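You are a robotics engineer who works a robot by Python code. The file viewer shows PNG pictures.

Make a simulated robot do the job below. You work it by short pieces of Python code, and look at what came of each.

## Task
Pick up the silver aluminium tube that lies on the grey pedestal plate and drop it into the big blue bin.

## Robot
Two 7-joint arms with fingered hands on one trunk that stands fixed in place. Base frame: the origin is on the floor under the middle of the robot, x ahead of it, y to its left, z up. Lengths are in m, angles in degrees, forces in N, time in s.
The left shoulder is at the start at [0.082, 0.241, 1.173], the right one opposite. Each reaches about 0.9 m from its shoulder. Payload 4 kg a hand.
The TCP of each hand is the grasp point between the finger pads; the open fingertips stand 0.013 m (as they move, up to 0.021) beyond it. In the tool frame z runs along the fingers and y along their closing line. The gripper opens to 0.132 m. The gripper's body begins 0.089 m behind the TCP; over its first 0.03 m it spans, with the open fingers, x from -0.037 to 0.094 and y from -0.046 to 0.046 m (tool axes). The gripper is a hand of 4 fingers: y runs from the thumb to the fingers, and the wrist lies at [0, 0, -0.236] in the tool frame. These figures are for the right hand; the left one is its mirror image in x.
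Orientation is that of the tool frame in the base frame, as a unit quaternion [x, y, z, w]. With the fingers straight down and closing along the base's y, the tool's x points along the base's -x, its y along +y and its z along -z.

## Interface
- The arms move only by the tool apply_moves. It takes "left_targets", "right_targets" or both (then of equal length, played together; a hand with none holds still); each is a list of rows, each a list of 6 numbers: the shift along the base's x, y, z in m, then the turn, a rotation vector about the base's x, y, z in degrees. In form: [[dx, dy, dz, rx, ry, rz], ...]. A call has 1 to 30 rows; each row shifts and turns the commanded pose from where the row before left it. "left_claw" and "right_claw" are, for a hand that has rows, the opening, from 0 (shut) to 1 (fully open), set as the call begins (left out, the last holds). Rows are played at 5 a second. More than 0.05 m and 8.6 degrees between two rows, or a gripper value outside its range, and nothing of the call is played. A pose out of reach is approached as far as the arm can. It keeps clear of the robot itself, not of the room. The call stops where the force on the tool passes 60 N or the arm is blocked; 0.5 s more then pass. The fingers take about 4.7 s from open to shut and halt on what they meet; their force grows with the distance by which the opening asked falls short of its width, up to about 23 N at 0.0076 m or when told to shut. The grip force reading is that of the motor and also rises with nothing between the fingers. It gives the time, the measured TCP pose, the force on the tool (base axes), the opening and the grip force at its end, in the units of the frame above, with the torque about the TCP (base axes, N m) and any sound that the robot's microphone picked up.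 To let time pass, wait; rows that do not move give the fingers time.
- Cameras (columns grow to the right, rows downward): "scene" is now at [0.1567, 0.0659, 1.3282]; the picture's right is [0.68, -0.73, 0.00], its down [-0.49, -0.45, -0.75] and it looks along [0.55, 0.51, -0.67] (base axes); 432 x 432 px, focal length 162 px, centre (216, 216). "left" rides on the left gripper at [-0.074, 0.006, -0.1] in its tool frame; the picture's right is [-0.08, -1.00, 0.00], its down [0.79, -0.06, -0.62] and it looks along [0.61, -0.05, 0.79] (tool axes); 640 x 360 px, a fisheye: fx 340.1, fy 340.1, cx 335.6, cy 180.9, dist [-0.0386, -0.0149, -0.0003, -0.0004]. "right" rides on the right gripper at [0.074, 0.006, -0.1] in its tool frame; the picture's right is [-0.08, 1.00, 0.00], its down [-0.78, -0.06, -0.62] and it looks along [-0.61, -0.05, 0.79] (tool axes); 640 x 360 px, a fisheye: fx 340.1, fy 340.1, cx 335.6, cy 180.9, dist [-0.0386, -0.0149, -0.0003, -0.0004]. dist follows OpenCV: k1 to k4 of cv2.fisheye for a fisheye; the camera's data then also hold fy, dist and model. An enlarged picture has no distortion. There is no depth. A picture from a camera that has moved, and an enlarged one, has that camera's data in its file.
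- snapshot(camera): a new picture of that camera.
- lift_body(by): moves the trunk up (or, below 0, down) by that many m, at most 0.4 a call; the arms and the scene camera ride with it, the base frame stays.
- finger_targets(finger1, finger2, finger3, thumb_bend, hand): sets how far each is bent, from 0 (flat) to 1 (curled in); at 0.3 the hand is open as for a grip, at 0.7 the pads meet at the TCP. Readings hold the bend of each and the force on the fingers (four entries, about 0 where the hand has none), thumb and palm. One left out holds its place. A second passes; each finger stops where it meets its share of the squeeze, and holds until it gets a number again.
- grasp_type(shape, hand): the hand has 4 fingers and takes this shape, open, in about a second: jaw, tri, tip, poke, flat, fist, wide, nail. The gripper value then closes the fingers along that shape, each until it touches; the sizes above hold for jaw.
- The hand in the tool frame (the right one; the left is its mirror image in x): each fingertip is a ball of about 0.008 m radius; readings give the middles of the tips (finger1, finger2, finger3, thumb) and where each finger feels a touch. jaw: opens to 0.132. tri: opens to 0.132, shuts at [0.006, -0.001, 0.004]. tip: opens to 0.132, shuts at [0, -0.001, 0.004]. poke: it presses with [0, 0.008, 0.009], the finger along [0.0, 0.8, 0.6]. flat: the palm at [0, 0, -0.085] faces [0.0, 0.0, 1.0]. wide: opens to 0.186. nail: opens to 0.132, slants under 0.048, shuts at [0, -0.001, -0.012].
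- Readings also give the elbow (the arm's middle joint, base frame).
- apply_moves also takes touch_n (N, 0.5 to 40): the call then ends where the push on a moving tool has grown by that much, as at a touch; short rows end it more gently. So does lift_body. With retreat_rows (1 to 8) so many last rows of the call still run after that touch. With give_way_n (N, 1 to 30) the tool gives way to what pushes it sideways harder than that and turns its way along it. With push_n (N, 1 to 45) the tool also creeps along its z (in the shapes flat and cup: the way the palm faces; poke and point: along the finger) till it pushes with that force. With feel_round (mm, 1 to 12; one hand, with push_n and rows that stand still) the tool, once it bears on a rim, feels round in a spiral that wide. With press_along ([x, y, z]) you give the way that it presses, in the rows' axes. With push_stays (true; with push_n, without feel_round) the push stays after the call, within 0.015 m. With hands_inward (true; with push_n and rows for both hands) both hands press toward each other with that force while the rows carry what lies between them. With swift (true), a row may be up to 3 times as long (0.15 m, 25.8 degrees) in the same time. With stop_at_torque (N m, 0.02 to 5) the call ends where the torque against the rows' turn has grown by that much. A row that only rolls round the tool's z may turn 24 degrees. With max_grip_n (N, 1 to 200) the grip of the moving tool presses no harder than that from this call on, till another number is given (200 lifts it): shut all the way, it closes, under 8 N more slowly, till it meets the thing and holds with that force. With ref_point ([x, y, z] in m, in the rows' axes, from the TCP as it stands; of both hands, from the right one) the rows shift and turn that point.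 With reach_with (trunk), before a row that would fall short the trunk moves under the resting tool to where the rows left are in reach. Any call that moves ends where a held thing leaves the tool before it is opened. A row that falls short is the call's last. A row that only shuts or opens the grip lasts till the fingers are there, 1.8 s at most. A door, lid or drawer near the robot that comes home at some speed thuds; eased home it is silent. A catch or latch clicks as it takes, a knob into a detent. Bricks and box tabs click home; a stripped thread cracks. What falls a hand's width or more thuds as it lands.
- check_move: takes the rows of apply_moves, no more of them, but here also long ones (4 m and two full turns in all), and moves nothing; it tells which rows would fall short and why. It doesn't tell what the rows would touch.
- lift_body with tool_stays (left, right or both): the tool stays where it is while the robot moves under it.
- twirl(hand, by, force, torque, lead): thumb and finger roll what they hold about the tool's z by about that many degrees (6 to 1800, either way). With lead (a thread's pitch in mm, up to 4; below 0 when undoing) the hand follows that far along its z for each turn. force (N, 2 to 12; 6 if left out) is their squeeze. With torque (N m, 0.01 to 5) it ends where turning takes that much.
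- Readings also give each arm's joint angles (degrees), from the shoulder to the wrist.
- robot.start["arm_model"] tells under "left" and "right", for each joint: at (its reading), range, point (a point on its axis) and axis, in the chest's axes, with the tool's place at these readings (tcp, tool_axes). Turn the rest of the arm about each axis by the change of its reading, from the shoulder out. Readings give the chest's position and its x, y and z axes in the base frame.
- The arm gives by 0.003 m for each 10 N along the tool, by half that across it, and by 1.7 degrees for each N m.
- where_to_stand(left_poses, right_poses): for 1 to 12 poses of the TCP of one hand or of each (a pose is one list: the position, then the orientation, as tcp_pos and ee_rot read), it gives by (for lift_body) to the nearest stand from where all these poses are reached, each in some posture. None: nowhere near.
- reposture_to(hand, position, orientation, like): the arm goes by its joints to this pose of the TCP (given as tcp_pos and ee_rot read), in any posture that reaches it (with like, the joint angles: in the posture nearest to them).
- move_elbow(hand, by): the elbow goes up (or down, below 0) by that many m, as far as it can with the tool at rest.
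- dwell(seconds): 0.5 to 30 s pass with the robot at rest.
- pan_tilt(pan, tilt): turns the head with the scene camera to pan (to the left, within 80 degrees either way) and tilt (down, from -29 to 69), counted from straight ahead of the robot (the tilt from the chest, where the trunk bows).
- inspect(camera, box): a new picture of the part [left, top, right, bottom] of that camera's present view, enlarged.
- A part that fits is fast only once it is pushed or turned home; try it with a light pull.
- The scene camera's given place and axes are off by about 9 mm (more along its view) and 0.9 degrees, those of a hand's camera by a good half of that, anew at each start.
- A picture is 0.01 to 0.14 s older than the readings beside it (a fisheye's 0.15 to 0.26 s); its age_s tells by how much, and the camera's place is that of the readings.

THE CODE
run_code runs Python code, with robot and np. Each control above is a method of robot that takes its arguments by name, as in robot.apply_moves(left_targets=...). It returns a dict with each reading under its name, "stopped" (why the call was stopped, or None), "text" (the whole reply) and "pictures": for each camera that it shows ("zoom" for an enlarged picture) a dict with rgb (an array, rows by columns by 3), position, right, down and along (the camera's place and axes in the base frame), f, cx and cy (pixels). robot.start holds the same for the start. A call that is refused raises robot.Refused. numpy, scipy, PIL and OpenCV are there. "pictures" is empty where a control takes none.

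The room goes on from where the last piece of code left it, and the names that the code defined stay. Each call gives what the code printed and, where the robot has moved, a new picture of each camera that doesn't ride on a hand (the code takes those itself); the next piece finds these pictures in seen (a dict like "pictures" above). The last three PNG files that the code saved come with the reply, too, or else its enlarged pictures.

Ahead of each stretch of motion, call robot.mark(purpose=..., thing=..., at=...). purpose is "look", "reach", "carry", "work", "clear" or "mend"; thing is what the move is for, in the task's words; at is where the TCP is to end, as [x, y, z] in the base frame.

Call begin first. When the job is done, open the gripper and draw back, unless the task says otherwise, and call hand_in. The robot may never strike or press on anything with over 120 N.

Request:
begin()

```text
The code runs in /workdir/runs/start0.
clock: 0.0
left_tcp_pos: [0.3746, 0.4044, 1.1296]
left_ee_rot: [0.0, 1.0, 0.0, 0.0]
left_ft_force: [0.5, -0.7, -0.1]
left_wrist_torque: [0.04, -0.01, 0.01]
left_opening: 0.132
left_grip_force: 0.1
left_shape: jaw
left_bend: [0.3, 0.3, 0.3, 0.3]
left_finger forces: [0.0, 0.0, 0.0, 0.1, 0.0, 0.0]
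left_fingertips: [[-0.0232, 0.0739, 0.0046], [0.0001, 0.0741, 0.0041], [0.0228, 0.0735, 0.0053], [-0.0006, -0.0759, 0.0044]]
left_joint angles: [169.6, -16.6, -46.5, 119.4, 27.1, -62.8, 33.0]
left_elbow: [0.2036, 0.1644, 1.486]
right_tcp_pos: [0.4578, 0.0491, 1.1741]
right_ee_rot: [0.0, 1.0, 0.0, 0.001]
right_ft_force: [-0.4, 0.8, -0.3]
right_wrist_torque: [-0.01, 0.01, -0.04]
right_opening: 0.1319
right_grip_force: 0.1
right_shape: jaw
right_bend: [0.3, 0.3, 0.3, 0.3]
right_finger forces: [0.0, 0.1, 0.0, 0.0, 0.1, 0.1]
right_fingertips: [[0.0231, 0.0729, 0.0048], [0.0008, 0.074, 0.0048], [-0.023, 0.0732, 0.0051], [-0.0004, -0.0746, 0.0038]]
right_joint angles: [158.6, -3.7, 50.8, 84.0, -20.2, -75.4, -36.7]
right_elbow: [0.2599, -0.1932, 1.4617]
trunk travel left (down, up): [-0.186, 0.165]
chest position: [0.0623, 0.0002, 1.1759]
chest axes: [[0.9924, 0.0, -0.1234], [0.0, 1.0, 0.0], [0.1234, 0.0, 0.9924]]
head pan, tilt: [42.8, 41.8]
at 0 s; pictures: scene
```

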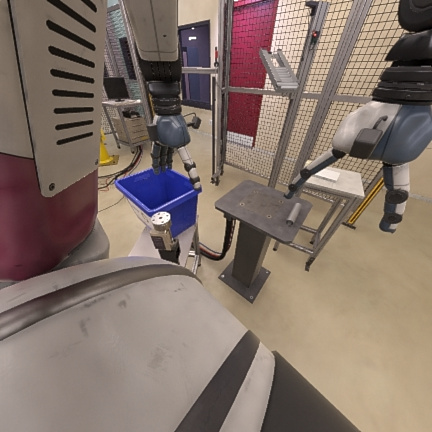

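```python
from PIL import Image
import json
def save(p,name,scale=1):
    im=Image.fromarray(np.asarray(p['rgb']).astype(np.uint8))
    if scale!=1: im=im.resize((int(im.width*scale),int(im.height*scale)),Image.LANCZOS)
    im.save(name)
def info(p): return {k:v for k,v in p.items() if k!='rgb'}
print(robot.start.keys())
print(robot.start['arm_model'])
s0=robot.snapshot(camera='scene')['pictures']['scene']; print(info(s0))
l0=robot.snapshot(camera='left')['pictures']['left']; print(info(l0))
r0=robot.snapshot(camera='right')['pictures']['right']; print(info(r0))
save(s0,'s0.png',2.5);save(l0,'l0.png',2);save(r0,'r0.png',2)
```

```text
dict_keys(['stopped', 'text', 'clock', 'left_tcp_pos', 'left_ee_rot', 'left_ft_force', 'left_wrist_torque', 'left_opening', 'left_grip_force', 'left_shape', 'left_bend', 'left_finger forces', 'left_fingertips', 'left_joint angles', 'left_elbow', 'right_tcp_pos', 'right_ee_rot', 'right_ft_force', 'right_wrist_torque', 'right_opening', 'right_grip_force', 'right_shape', 'right_bend', 'right_finger forces', 'right_fingertips', 'right_joint angles', 'right_elbow', 'trunk travel left (down, up)', 'chest position', 'chest axes', 'head pan, tilt', 'pictures', 'arm_model'])
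{'left': {'at': [169.58, -16.58, -46.49, 119.44, 27.14, -62.75, 33.01], 'range': [[-66.0, 170.0], [-23.0, 147.0], [-147.0, 147.0], [2.0, 144.0], [-164.0, 164.0], [-115.0, 115.0], [-172.0, 172.0]], 'point': [[0.02, 0.1702, 0.0], [0.02, 0.2412, 0.0], [0.0379, 0.2118, 0.0971], [0.1012, 0.1644, 0.3259], [0.171, 0.2428, 0.3121], [0.2867, 0.4034, 0.2271], [0.2935, 0.4034, 0.1725]], 'axis': [[0.0, -1.0, 0.0], [-0.9835, 0.0, 0.1809], [-0.1734, 0.2854, -0.9426], [-0.6777, 0.6599, 0.3244], [-0.5371, -0.7456, 0.3944], [0.8322, -0.5447, 0.1035], [-0.1235, -0.0001, 0.9923]], 'slides': [False, False, False, False, False, False, False], 'tcp': [0.3159, 0.4034, -0.0074], 'tool_axes': [[-0.9923, 0.0, -0.1235], [0.0, 1.0, 0.0001], [0.1235, 0.0001, -0.9923]]}, 'right': {'at': [158.56, -3.69, 50.82, 84.01, -20.22, -75.39, -36.68], 'range': [[-66.0, 170.0], [-23.0, 147.0], [-147.0, 147.0], [2.0, 144.0], [-164.0, 164.0], [-115.0, 115.0], [-172.0, 172.0]], 'point': [[0.02, -0.1702, 0.0], [0.02, -0.2412, 0.0], [0.0576, -0.2346, 0.0956], [0.1625, -0.1956, 0.3104], [0.2331, -0.1174, 0.3212], [0.3633, 0.0498, 0.2826], [0.3701, 0.0498, 0.2281]], 'axis': [[0.0, -1.0, 0.0], [0.9308, 0.0, -0.3655], [0.3647, 0.0644, 0.9289], [-0.7364, 0.6305, 0.2454], [0.6048, 0.776, -0.179], [0.7958, -0.5974, 0.099], [0.1234, 0.0, -0.9924]], 'slides': [False, False, False, False, False, False, False], 'tcp': [0.3925, 0.0498, 0.0481], 'tool_axes': [[-0.9924, 0.0, -0.1234], [0.0, 1.0, 0.0], [0.1234, 0.0, -0.9924]]}}
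{'position': array([0.1567, 0.0659, 1.3282]), 'right': array([ 0.6789, -0.7342,  0.    ]), 'down': array([-0.4893, -0.4524, -0.7456]), 'along': array([ 0.5474,  0.5062, -0.6664]), 'f': 161.5, 'cx': 216.0, 'cy': 216.0, 'age_s': 0.092}
{'position': array([0.4476, 0.4087, 1.2289]), 'right': array([ 7.73e-02, -9.97e-01, -5.00e-04]), 'down': array([-0.7847, -0.0612,  0.6168]), 'along': array([-0.615 , -0.0473, -0.7871]), 'f': 340.1, 'cx': 335.6, 'cy': 180.9, 'fy': 340.1, 'dist': array([-0.0386, -0.0149, -0.0003, -0.0004]), 'model': 'fisheye', 'age_s': 0.152}
{'position': array([0.3832, 0.0561, 1.2747]), 'right': array([0.0778, 0.997 , 0.001 ]), 'down': array([ 0.7838, -0.0618,  0.6178]), 'along': array([ 0.616 , -0.0474, -0.7863]), 'f': 340.1, 'cx': 335.6, 'cy': 180.9, 'fy': 340.1, 'dist': array([-0.0386, -0.0149, -0.0003, -0.0004]), 'model': 'fisheye', 'age_s': 0.245}
at 0 s; pictures: s0.png, l0.png, r0.png
```

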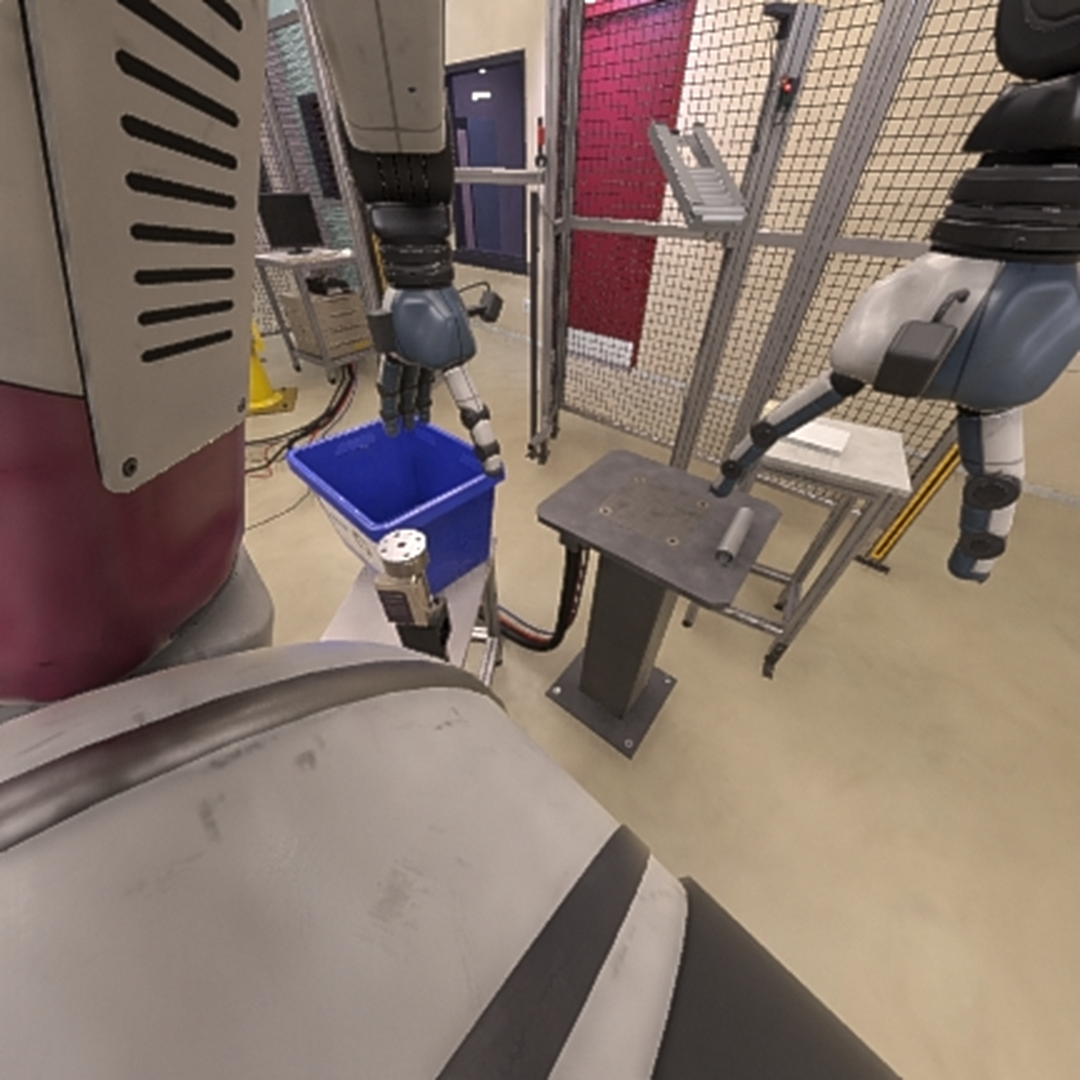

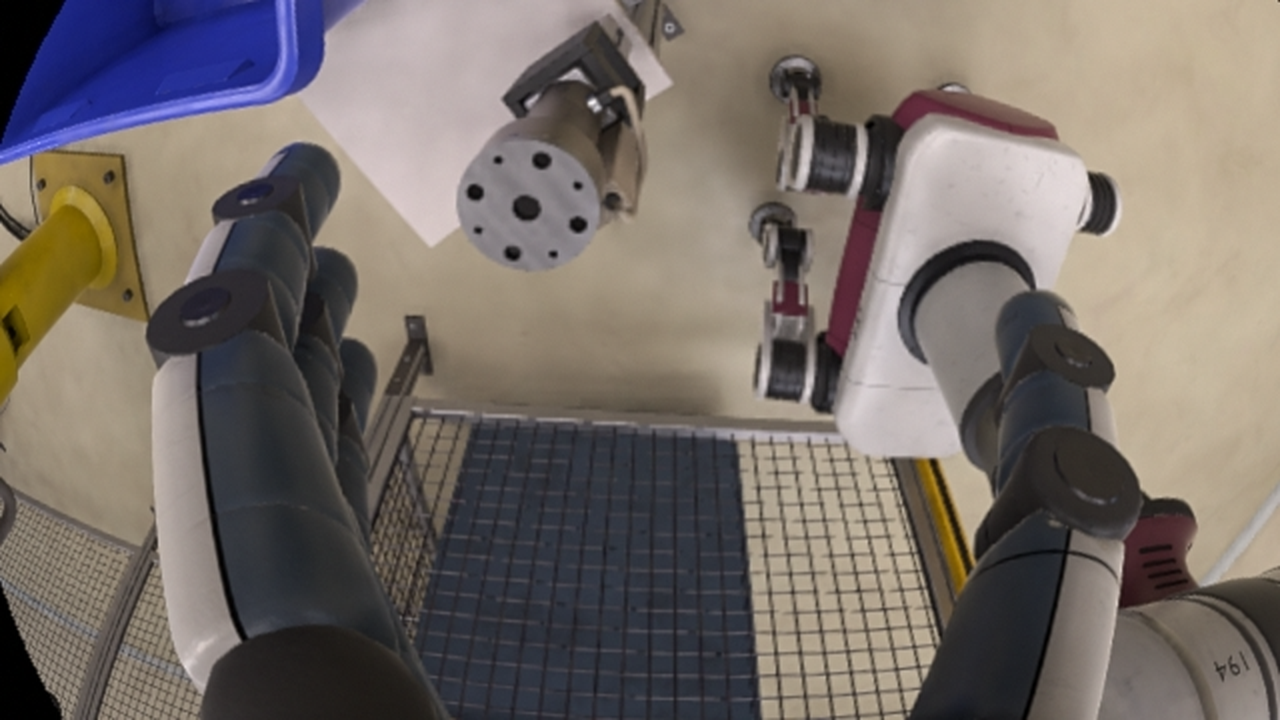

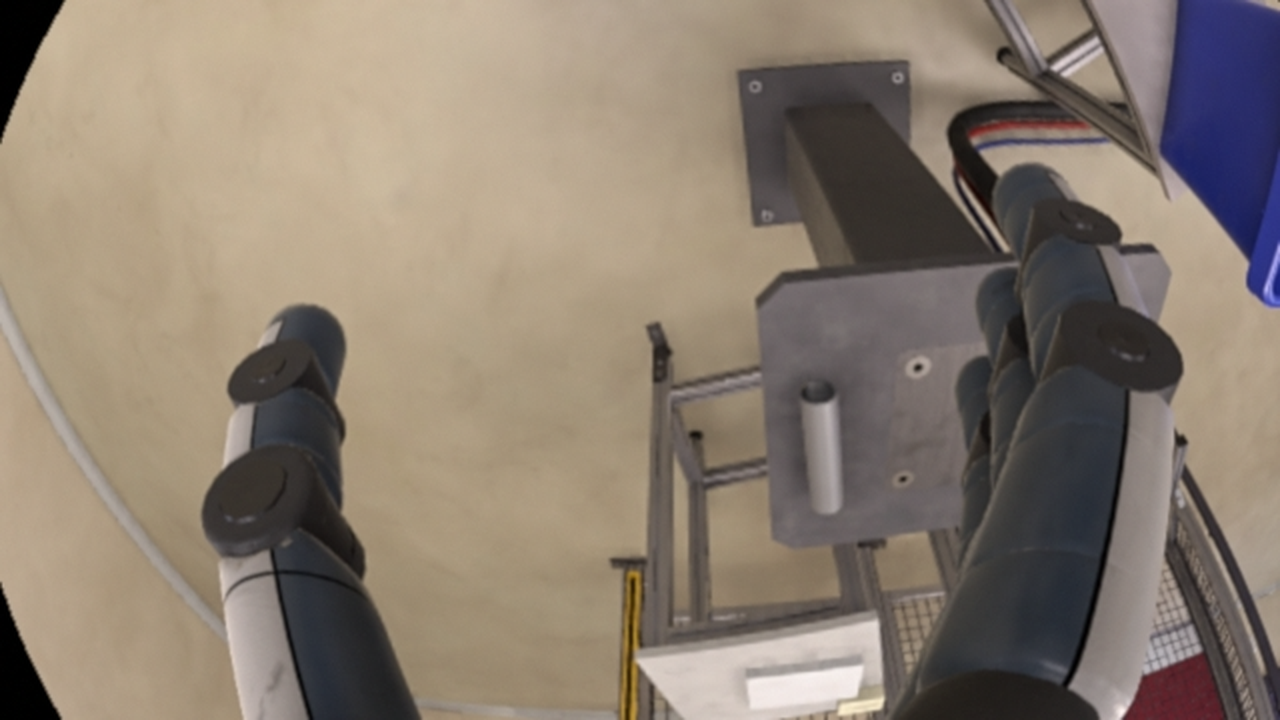

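```python
zs=robot.inspect(camera='scene',box=[205,160,325,280])['pictures']['zoom']; print(info(zs), zs['rgb'].shape)
zr=robot.inspect(camera='right',box=[350,115,520,285])['pictures']['zoom']; print(info(zr), zr['rgb'].shape)
zb=robot.inspect(camera='scene',box=[100,150,220,270])['pictures']['zoom']; print(info(zb), zb['rgb'].shape)
save(zs,'zs.png',2);save(zr,'zr.png',2);save(zb,'zb.png',2)
```

```text
{'position': array([0.1567, 0.0659, 1.3282]), 'right': array([ 0.6789, -0.7342,  0.    ]), 'down': array([-0.4893, -0.4524, -0.7456]), 'along': array([ 0.5474,  0.5062, -0.6664]), 'f': 581.4, 'cx': 39.6, 'cy': 201.6, 'age_s': 0.092} (432, 432, 3)
{'position': array([0.3832, 0.0561, 1.2747]), 'right': array([0.0778, 0.997 , 0.001 ]), 'down': array([ 0.7838, -0.0618,  0.6178]), 'along': array([ 0.616 , -0.0474, -0.7863]), 'f': 1070.6, 'cx': -45.6, 'cy': 245.4, 'age_s': 0.245} (640, 640, 3)
{'position': array([0.1567, 0.0659, 1.3282]), 'right': array([ 0.6789, -0.7342,  0.    ]), 'down': array([-0.4893, -0.4524, -0.7456]), 'along': array([ 0.5474,  0.5062, -0.6664]), 'f': 581.4, 'cx': 417.6, 'cy': 237.6, 'age_s': 0.092} (432, 432, 3)
at 0 s; pictures: zs.png, zr.png, zb.png
```

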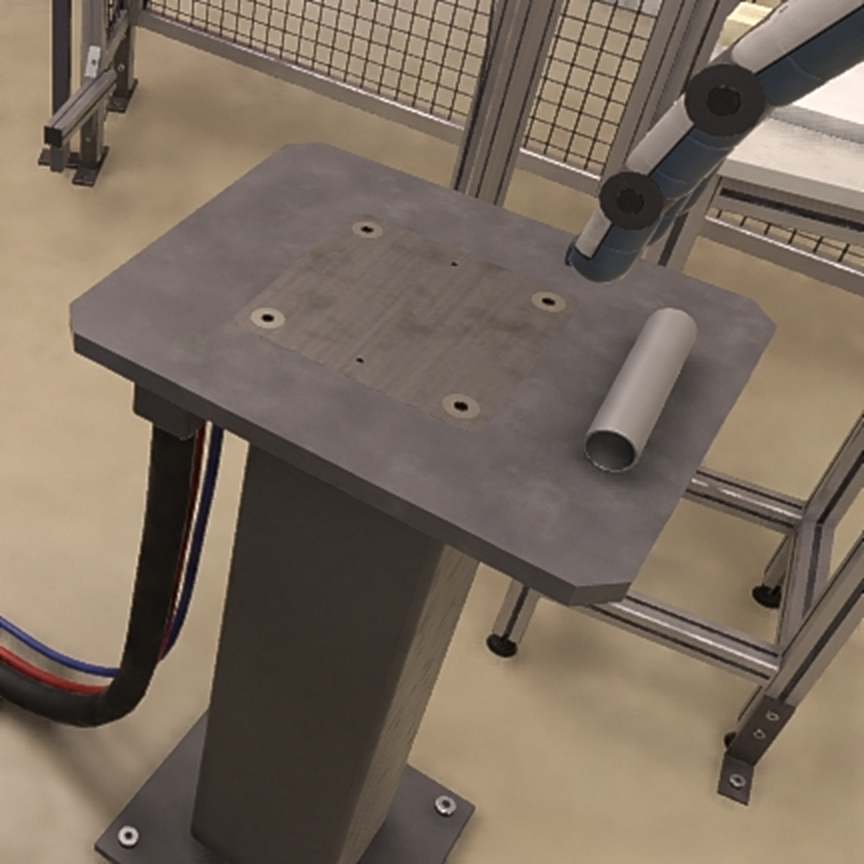

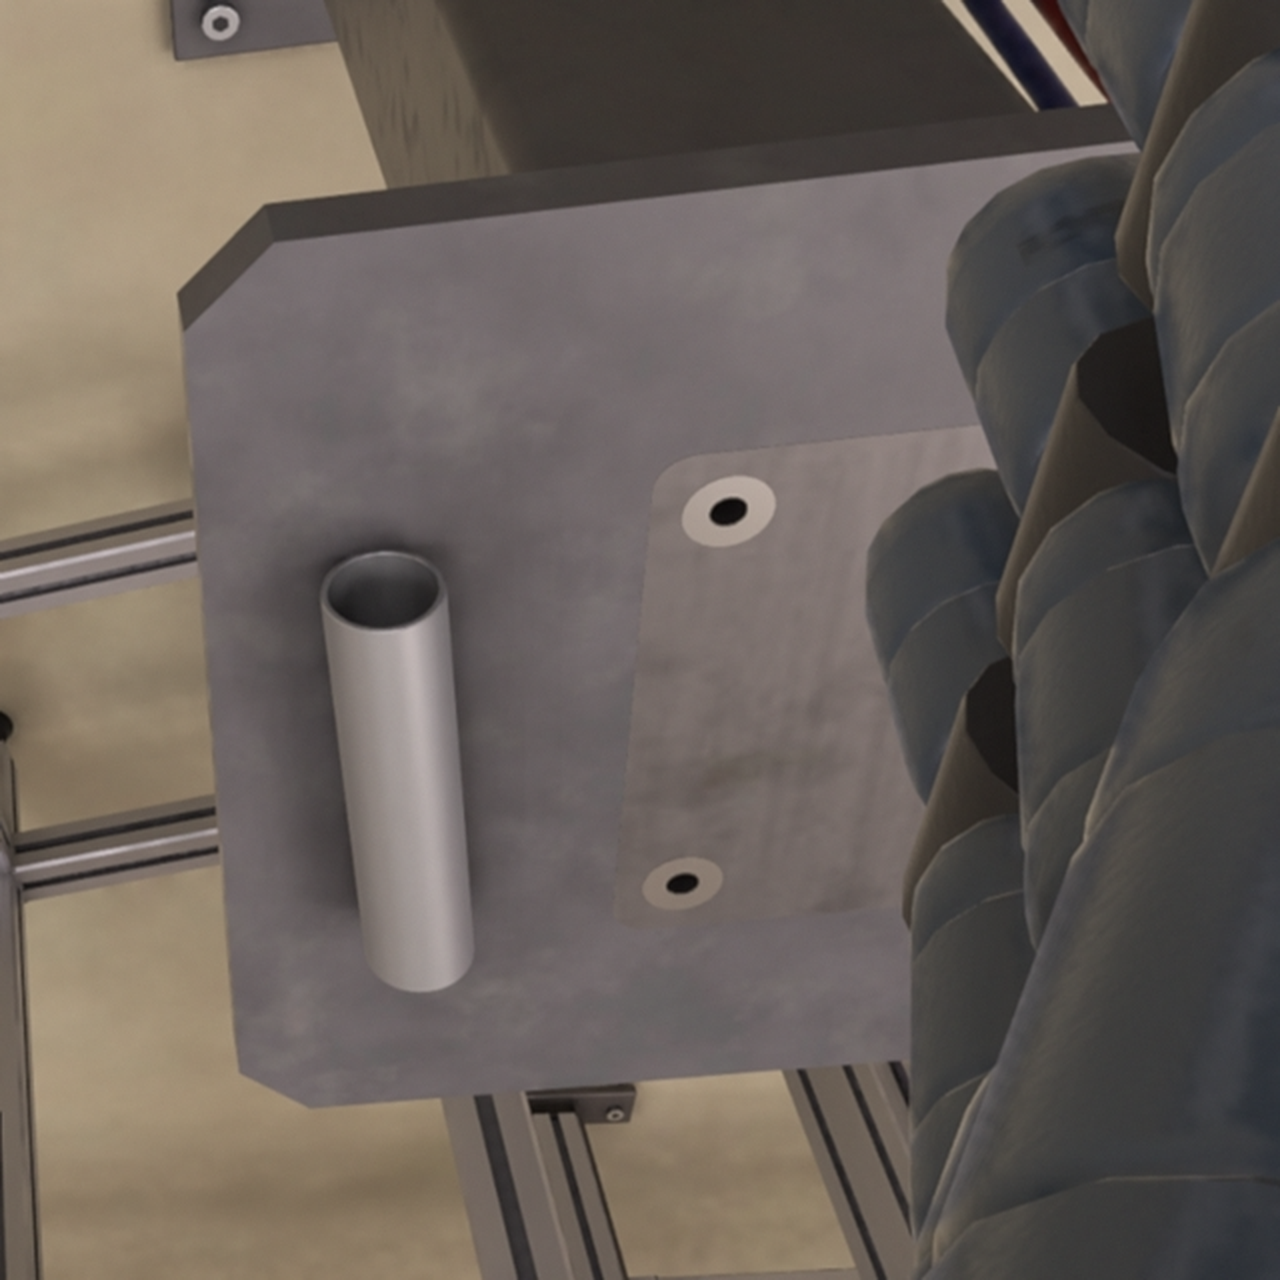

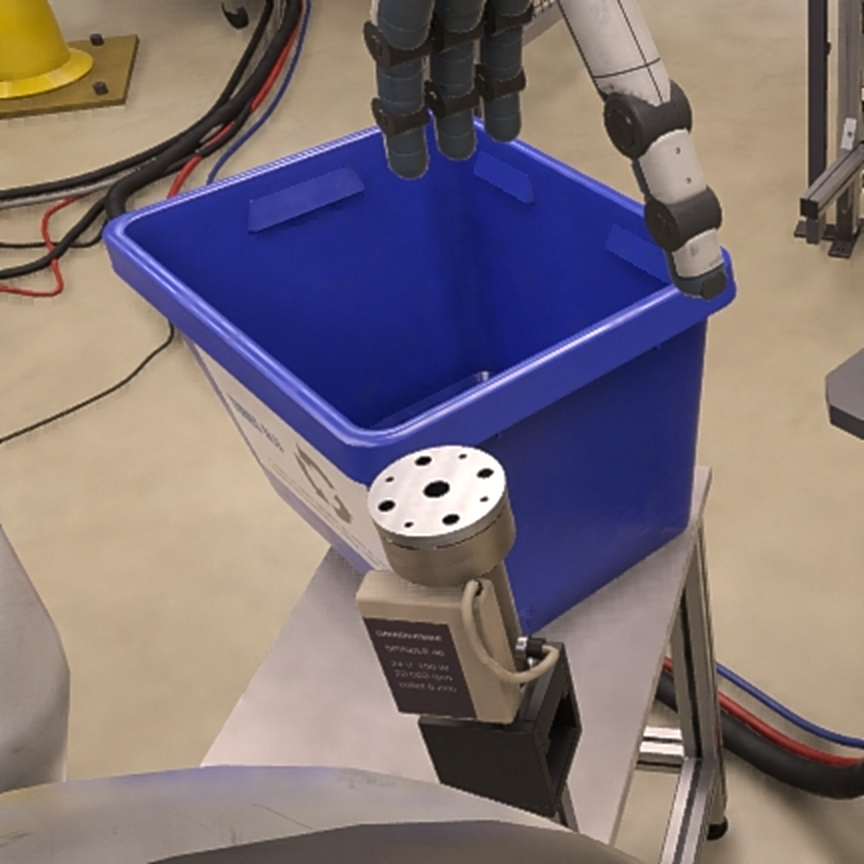

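```python
import cv2
from scipy.spatial.transform import Rotation as Rot
def ray(p,u,v,s=1):
    u=u/s; v=v/s
    if p.get('model')=='fisheye':
        K=np.array([[p['f'],0,p['cx']],[0,p['fy'],p['cy']],[0,0,1.]])
        x,y=cv2.fisheye.undistortPoints(np.array([[[u,v]]],float),K,np.array(p['dist'],float)).ravel()
    else:
        x=(u-p['cx'])/p['f']; y=(v-p['cy'])/p['f']
    d=x*np.array(p['right'])+y*np.array(p['down'])+np.array(p['along'])
    return np.array(p['position']), d/np.linalg.norm(d)
def tri(*rs):
    A=np.zeros((3,3));b=np.zeros(3)
    for o,d in rs:
        M=np.eye(3)-np.outer(d,d);A+=M;b+=M@o
    X=np.linalg.solve(A,b)
    return X,[np.linalg.norm((np.eye(3)-np.outer(d,d))@(X-o)) for o,d in rs]
def onz(r,z):
    o,d=r; return o+d*(z-o[2])/d[2]
def proj(p,X):
    d=np.array(X)-p['position']; c=np.array([d@p['right'],d@p['down'],d@p['along']])
    if p.get('model')=='fisheye':
        K=np.array([[p['f'],0,p['cx']],[0,p['fy'],p['cy']],[0,0,1.]])
        return cv2.fisheye.projectPoints(c.reshape(1,1,3),np.zeros(3),np.zeros(3),K,np.array(p['dist'],float))[0].ravel()
    return np.array([p['cx']+p['f']*c[0]/c[2],p['cy']+p['f']*c[1]/c[2]])
np.set_printoptions(precision=4,suppress=True)
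pairs={'tube near':((611,450),(384,591)),'hole near':((461,406),(728,511)),'hole far':((548,301),(682,883)),
'c1':((575,587),(273,241)),'c2':((630,583),(185,332)),'c3':((777,326),(240,1073)),'c4':((750,298),(312,1107)),'tube far top':((678,309),(424,991))}
for k,(a,b) in pairs.items():
    print(k,*tri(ray(zs,*a,2),ray(zr,*b,2)))
print('floor bolt',tri(ray(s0,628,743,2.5),ray(r0,755,87,2)))
print('floor bolt',tri(ray(zs,128,835,2),ray(r0,898,77,2)))
print('floor bolt',tri(ray(zs,445,804,2),ray(zr,220,22,2)))
print('spindle',tri(ray(zb,436,489,2),ray(l0,527,207,2)))
print('bin near corner',tri(ray(zb,365,440,2),ray(l0,283,85,2)))
print('bin right corner',tri(ray(zb,728,262,2),ray(r0,1272,295,2)))
zl=robot.inspect(camera='left',box=[0,0,200,140])['pictures']['zoom']; print(info(zl), zl['rgb'].shape)
zr2=robot.inspect(camera='right',box=[500,0,640,170])['pictures']['zoom']; print(info(zr2), zr2['rgb'].shape)
zb2=robot.inspect(camera='scene',box=[135,170,195,230])['pictures']['zoom']
save(zl,'zl.png',1.5);save(zr2,'zr2.png',1.5);save(zb2,'zb2.png',2)
```

```text
tube near [0.8482 0.1831 0.7515] [np.float64(0.00864523457910939), np.float64(0.008645234579109401)]
hole near [0.8441 0.2966 0.7277] [np.float64(0.006182598471723862), np.float64(0.006182598471723755)]
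hole far [1.083  0.3288 0.6806] [np.float64(0.006105511891481984), np.float64(0.006105511891482081)]
c1 [0.7079 0.1442 0.7578] [np.float64(0.010053053435887827), np.float64(0.010053053435887882)]
c2 [0.7389 0.1203 0.754 ] [np.float64(0.010494109295550912), np.float64(0.010494109295550887)]
c3 [1.1969 0.1549 0.6775] [np.float64(0.011756979690291651), np.float64(0.011756979690291568)]
c4 [1.2524 0.1921 0.6589] [np.float64(0.011685159563050006), np.float64(0.011685159563049911)]
tube far top [1.1041 0.2228 0.7121] [np.float64(0.010233261078791323), np.float64(0.010233261078791286)]
floor bolt (array([0.728 , 0.2034, 0.0048]), [np.float64(0.01329133636567353), np.float64(0.013291336365673518)])
floor bolt (array([ 0.712 ,  0.4895, -0.0046]), [np.float64(0.010224128161834684), np.float64(0.01022412816183476)])
floor bolt (array([ 1.0294,  0.2276, -0.0323]), [np.float64(0.013957710908466094), np.float64(0.013957710908466038)])
spindle (array([0.3215, 0.4624, 0.97  ]), [np.float64(0.0025768375815706894), np.float64(0.0025768375815706387)])
bin near corner (array([0.3587, 0.6326, 0.8783]), [np.float64(0.003082168796877531), np.float64(0.0030821687968775476)])
bin right corner (array([0.6527, 0.6338, 0.8767]), [np.float64(0.005282556638087809), np.float64(0.005282556638087952)])
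{'position': array([0.4476, 0.4087, 1.2289]), 'right': array([ 0.0773, -0.997 , -0.0005]), 'down': array([-0.7847, -0.0612,  0.6168]), 'along': array([-0.615 , -0.0473, -0.7871]), 'f': 317.5, 'cx': 680.7, 'cy': 680.7, 'age_s': 0.152} (640, 640, 3)
{'position': array([0.3832, 0.0561, 1.2747]), 'right': array([0.0778, 0.997 , 0.001 ]), 'down': array([ 0.7838, -0.0618,  0.6178]), 'along': array([ 0.616 , -0.0474, -0.7863]), 'f': 303.4, 'cx': -10.9, 'cy': 650.6, 'age_s': 0.245} (640, 640, 3)
at 0 s; pictures: zl.png, zr2.png, zb2.png
```

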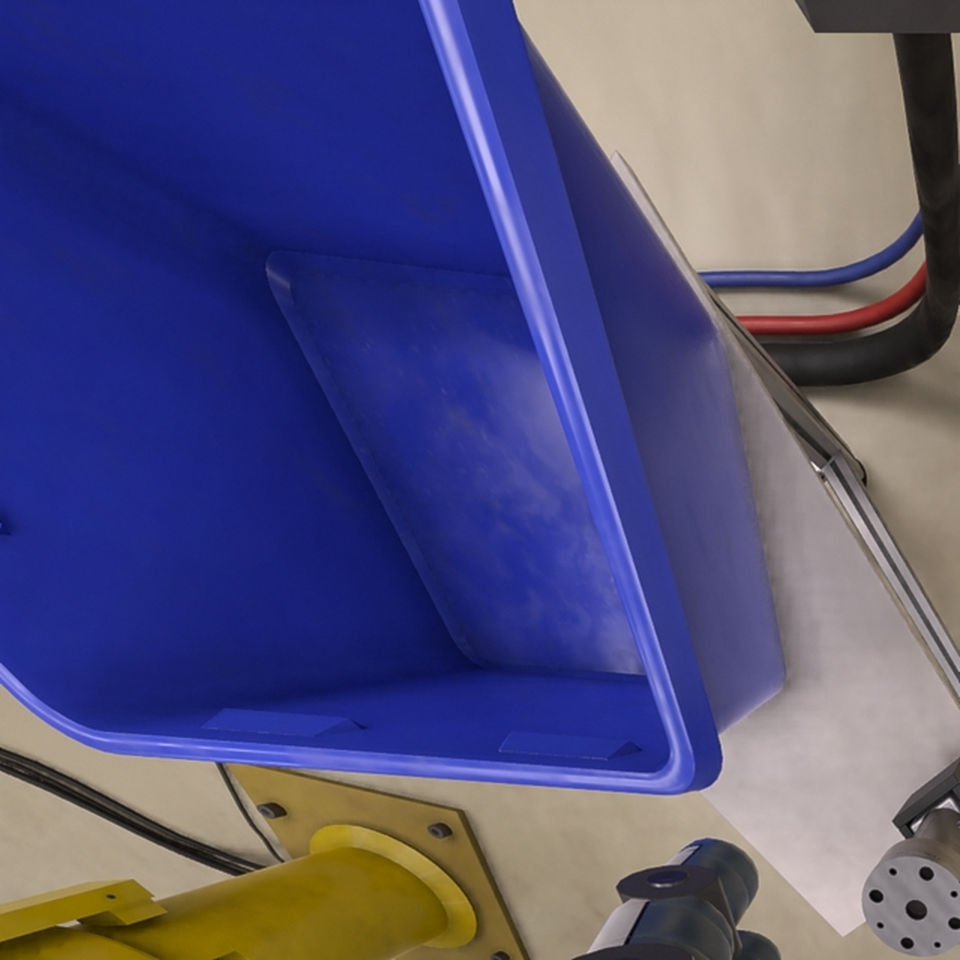

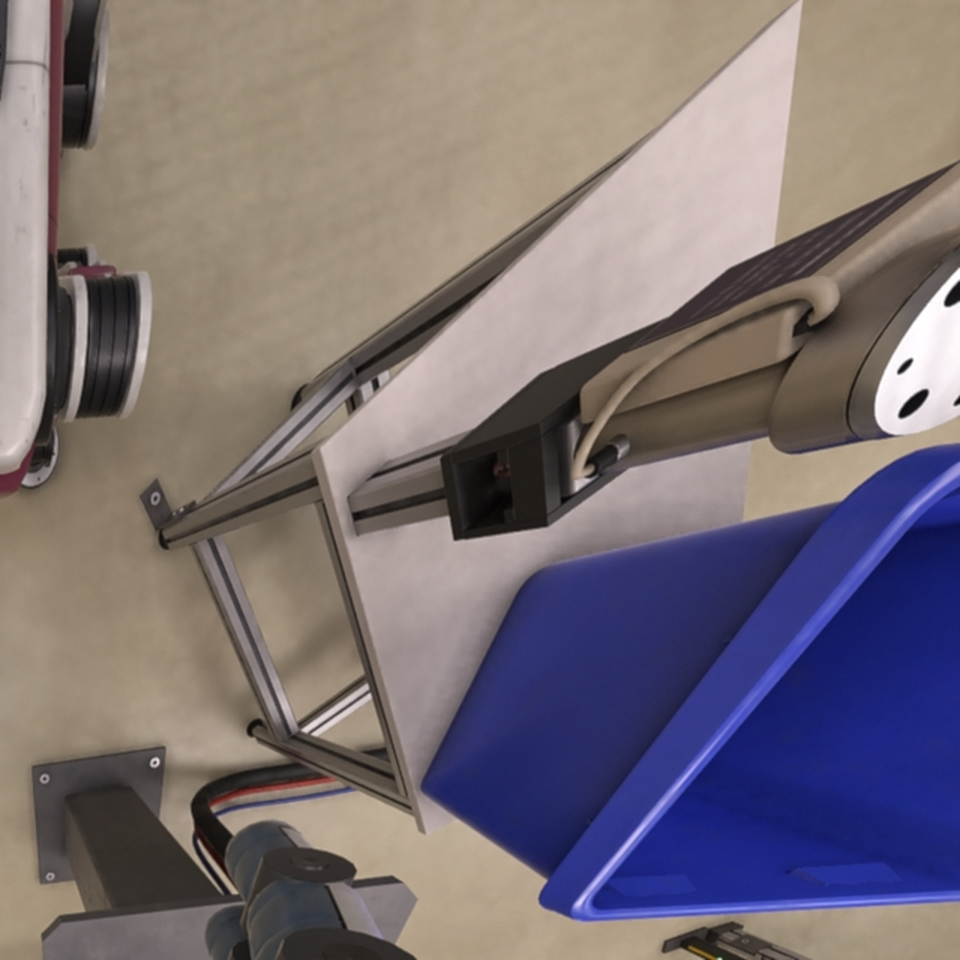

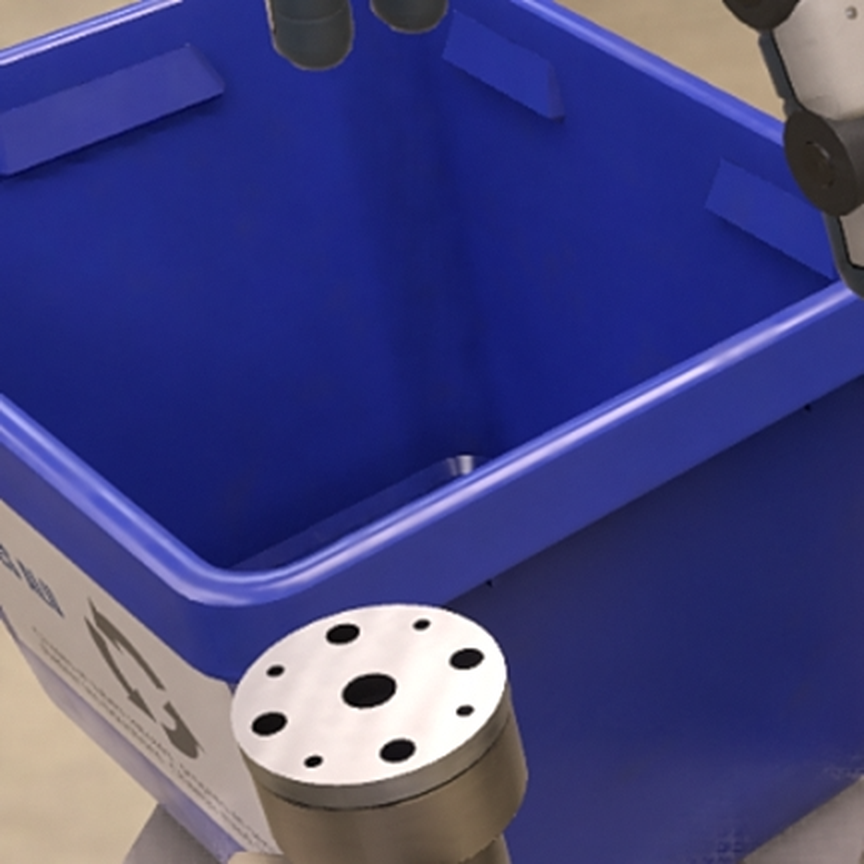

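```python
za=robot.inspect(camera='scene',box=[208,240,280,312])['pictures']['zoom']
zc=robot.inspect(camera='right',box=[360,20,470,130])['pictures']['zoom']
zd=robot.inspect(camera='right',box=[300,130,480,358])['pictures']['zoom']
save(za,'za.png',2);save(zc,'zc.png',1.5);save(zd,'zd.png',1.5)
```

```text
at 0 s; pictures: za.png, zc.png, zd.png
```

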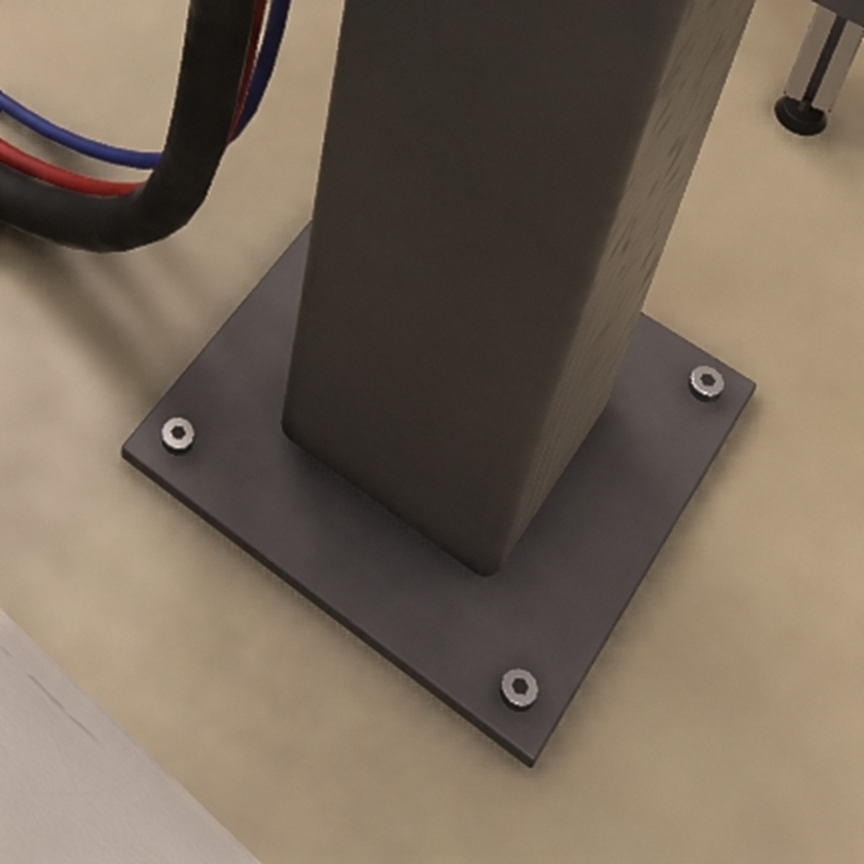

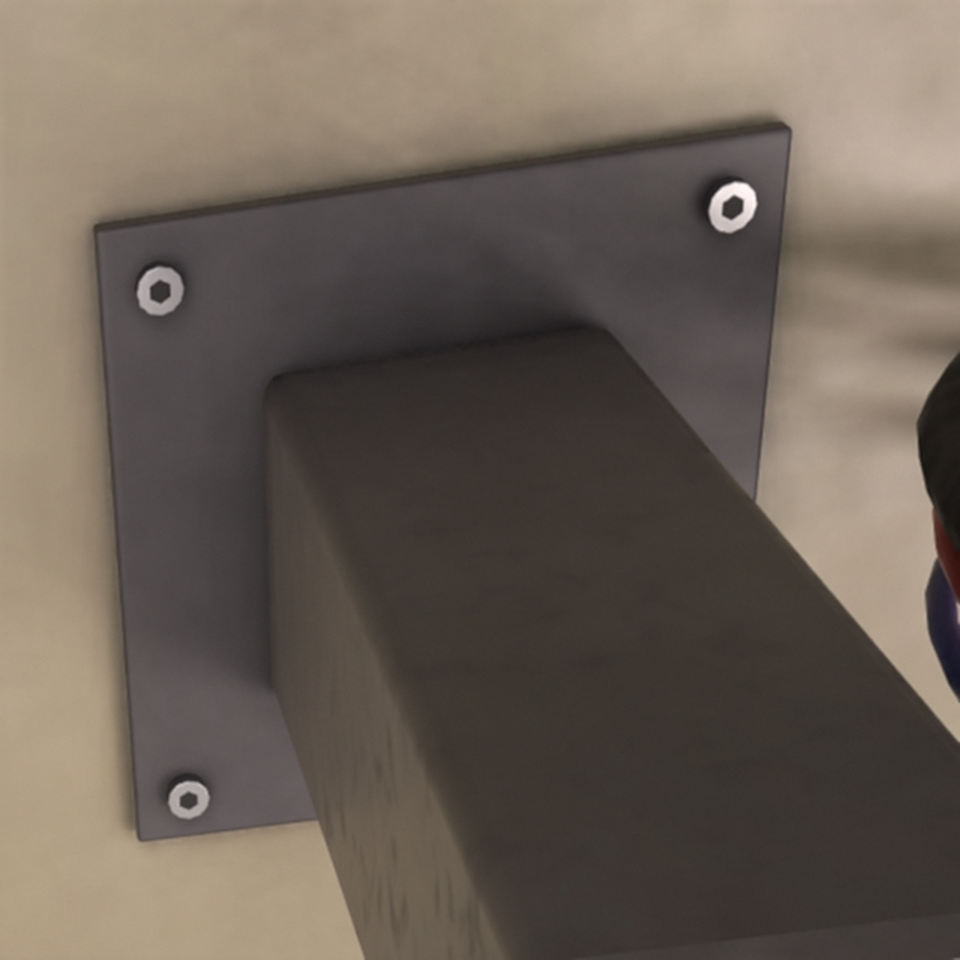

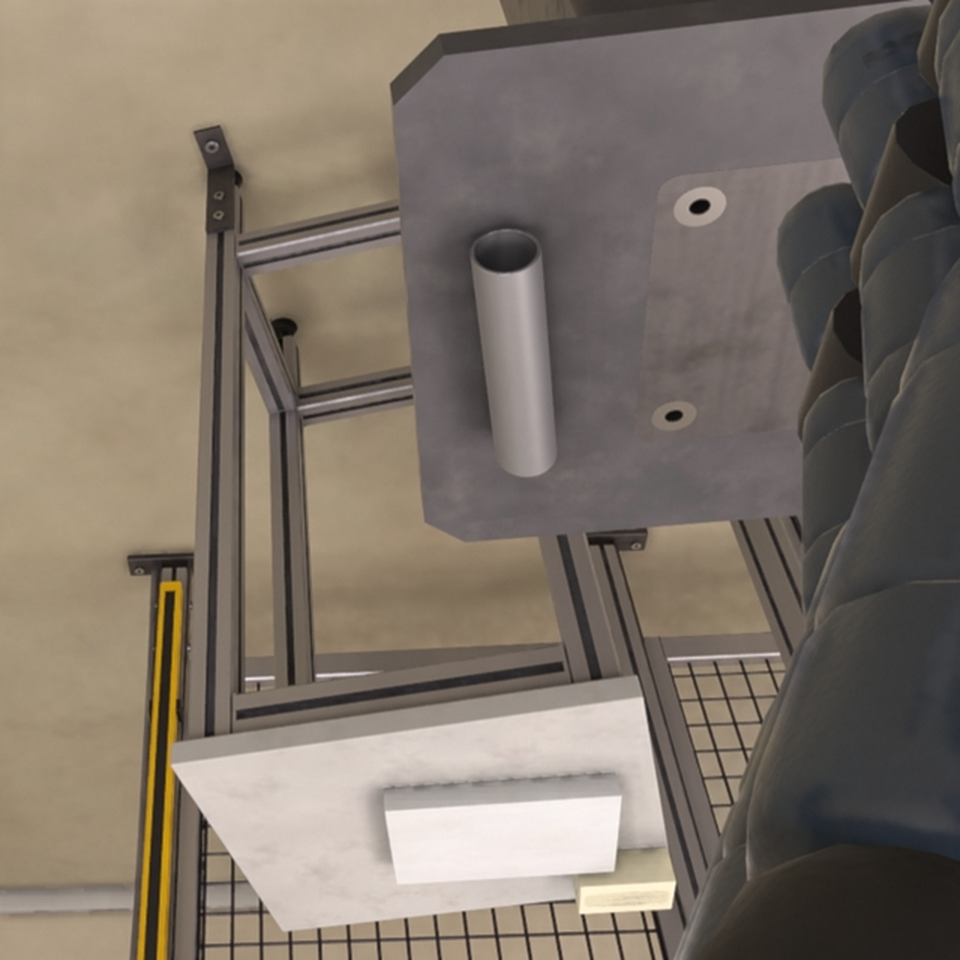

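```python
ze=robot.inspect(camera='scene',box=[270,145,410,285])['pictures']['zoom']
zf=robot.inspect(camera='scene',box=[140,130,212,202])['pictures']['zoom']
zg=robot.inspect(camera='scene',box=[120,190,220,290])['pictures']['zoom']
from PIL import ImageDraw
st=robot.start
def tips(st,h):
    R=Rot.from_quat(st[h+'_ee_rot']); return np.array(st[h+'_tcp_pos'])+R.apply(np.array(st[h+'_fingertips']))
def draw(p,pts,name,s=2,rad=None):
    im=Image.fromarray(np.asarray(p['rgb']).astype(np.uint8)); im=im.resize((int(im.width*s),int(im.height*s)),Image.LANCZOS)
    d=ImageDraw.Draw(im)
    for X in pts:
        u,v=proj(p,X)*s
        r=3 if rad is None else rad*p['f']*s/((np.array(X)-p['position'])@p['along'])
        d.ellipse([u-r,v-r,u+r,v+r],outline=(0,255,0))
    im.save(name)
draw(ze,tips(st,'right'),'ze.png',2.5,0.008);draw(zf,tips(st,'left'),'zf.png',2,0.008);save(zg,'zg.png',2)
```

```text
at 0 s; pictures: ze.png, zf.png, zg.png
```

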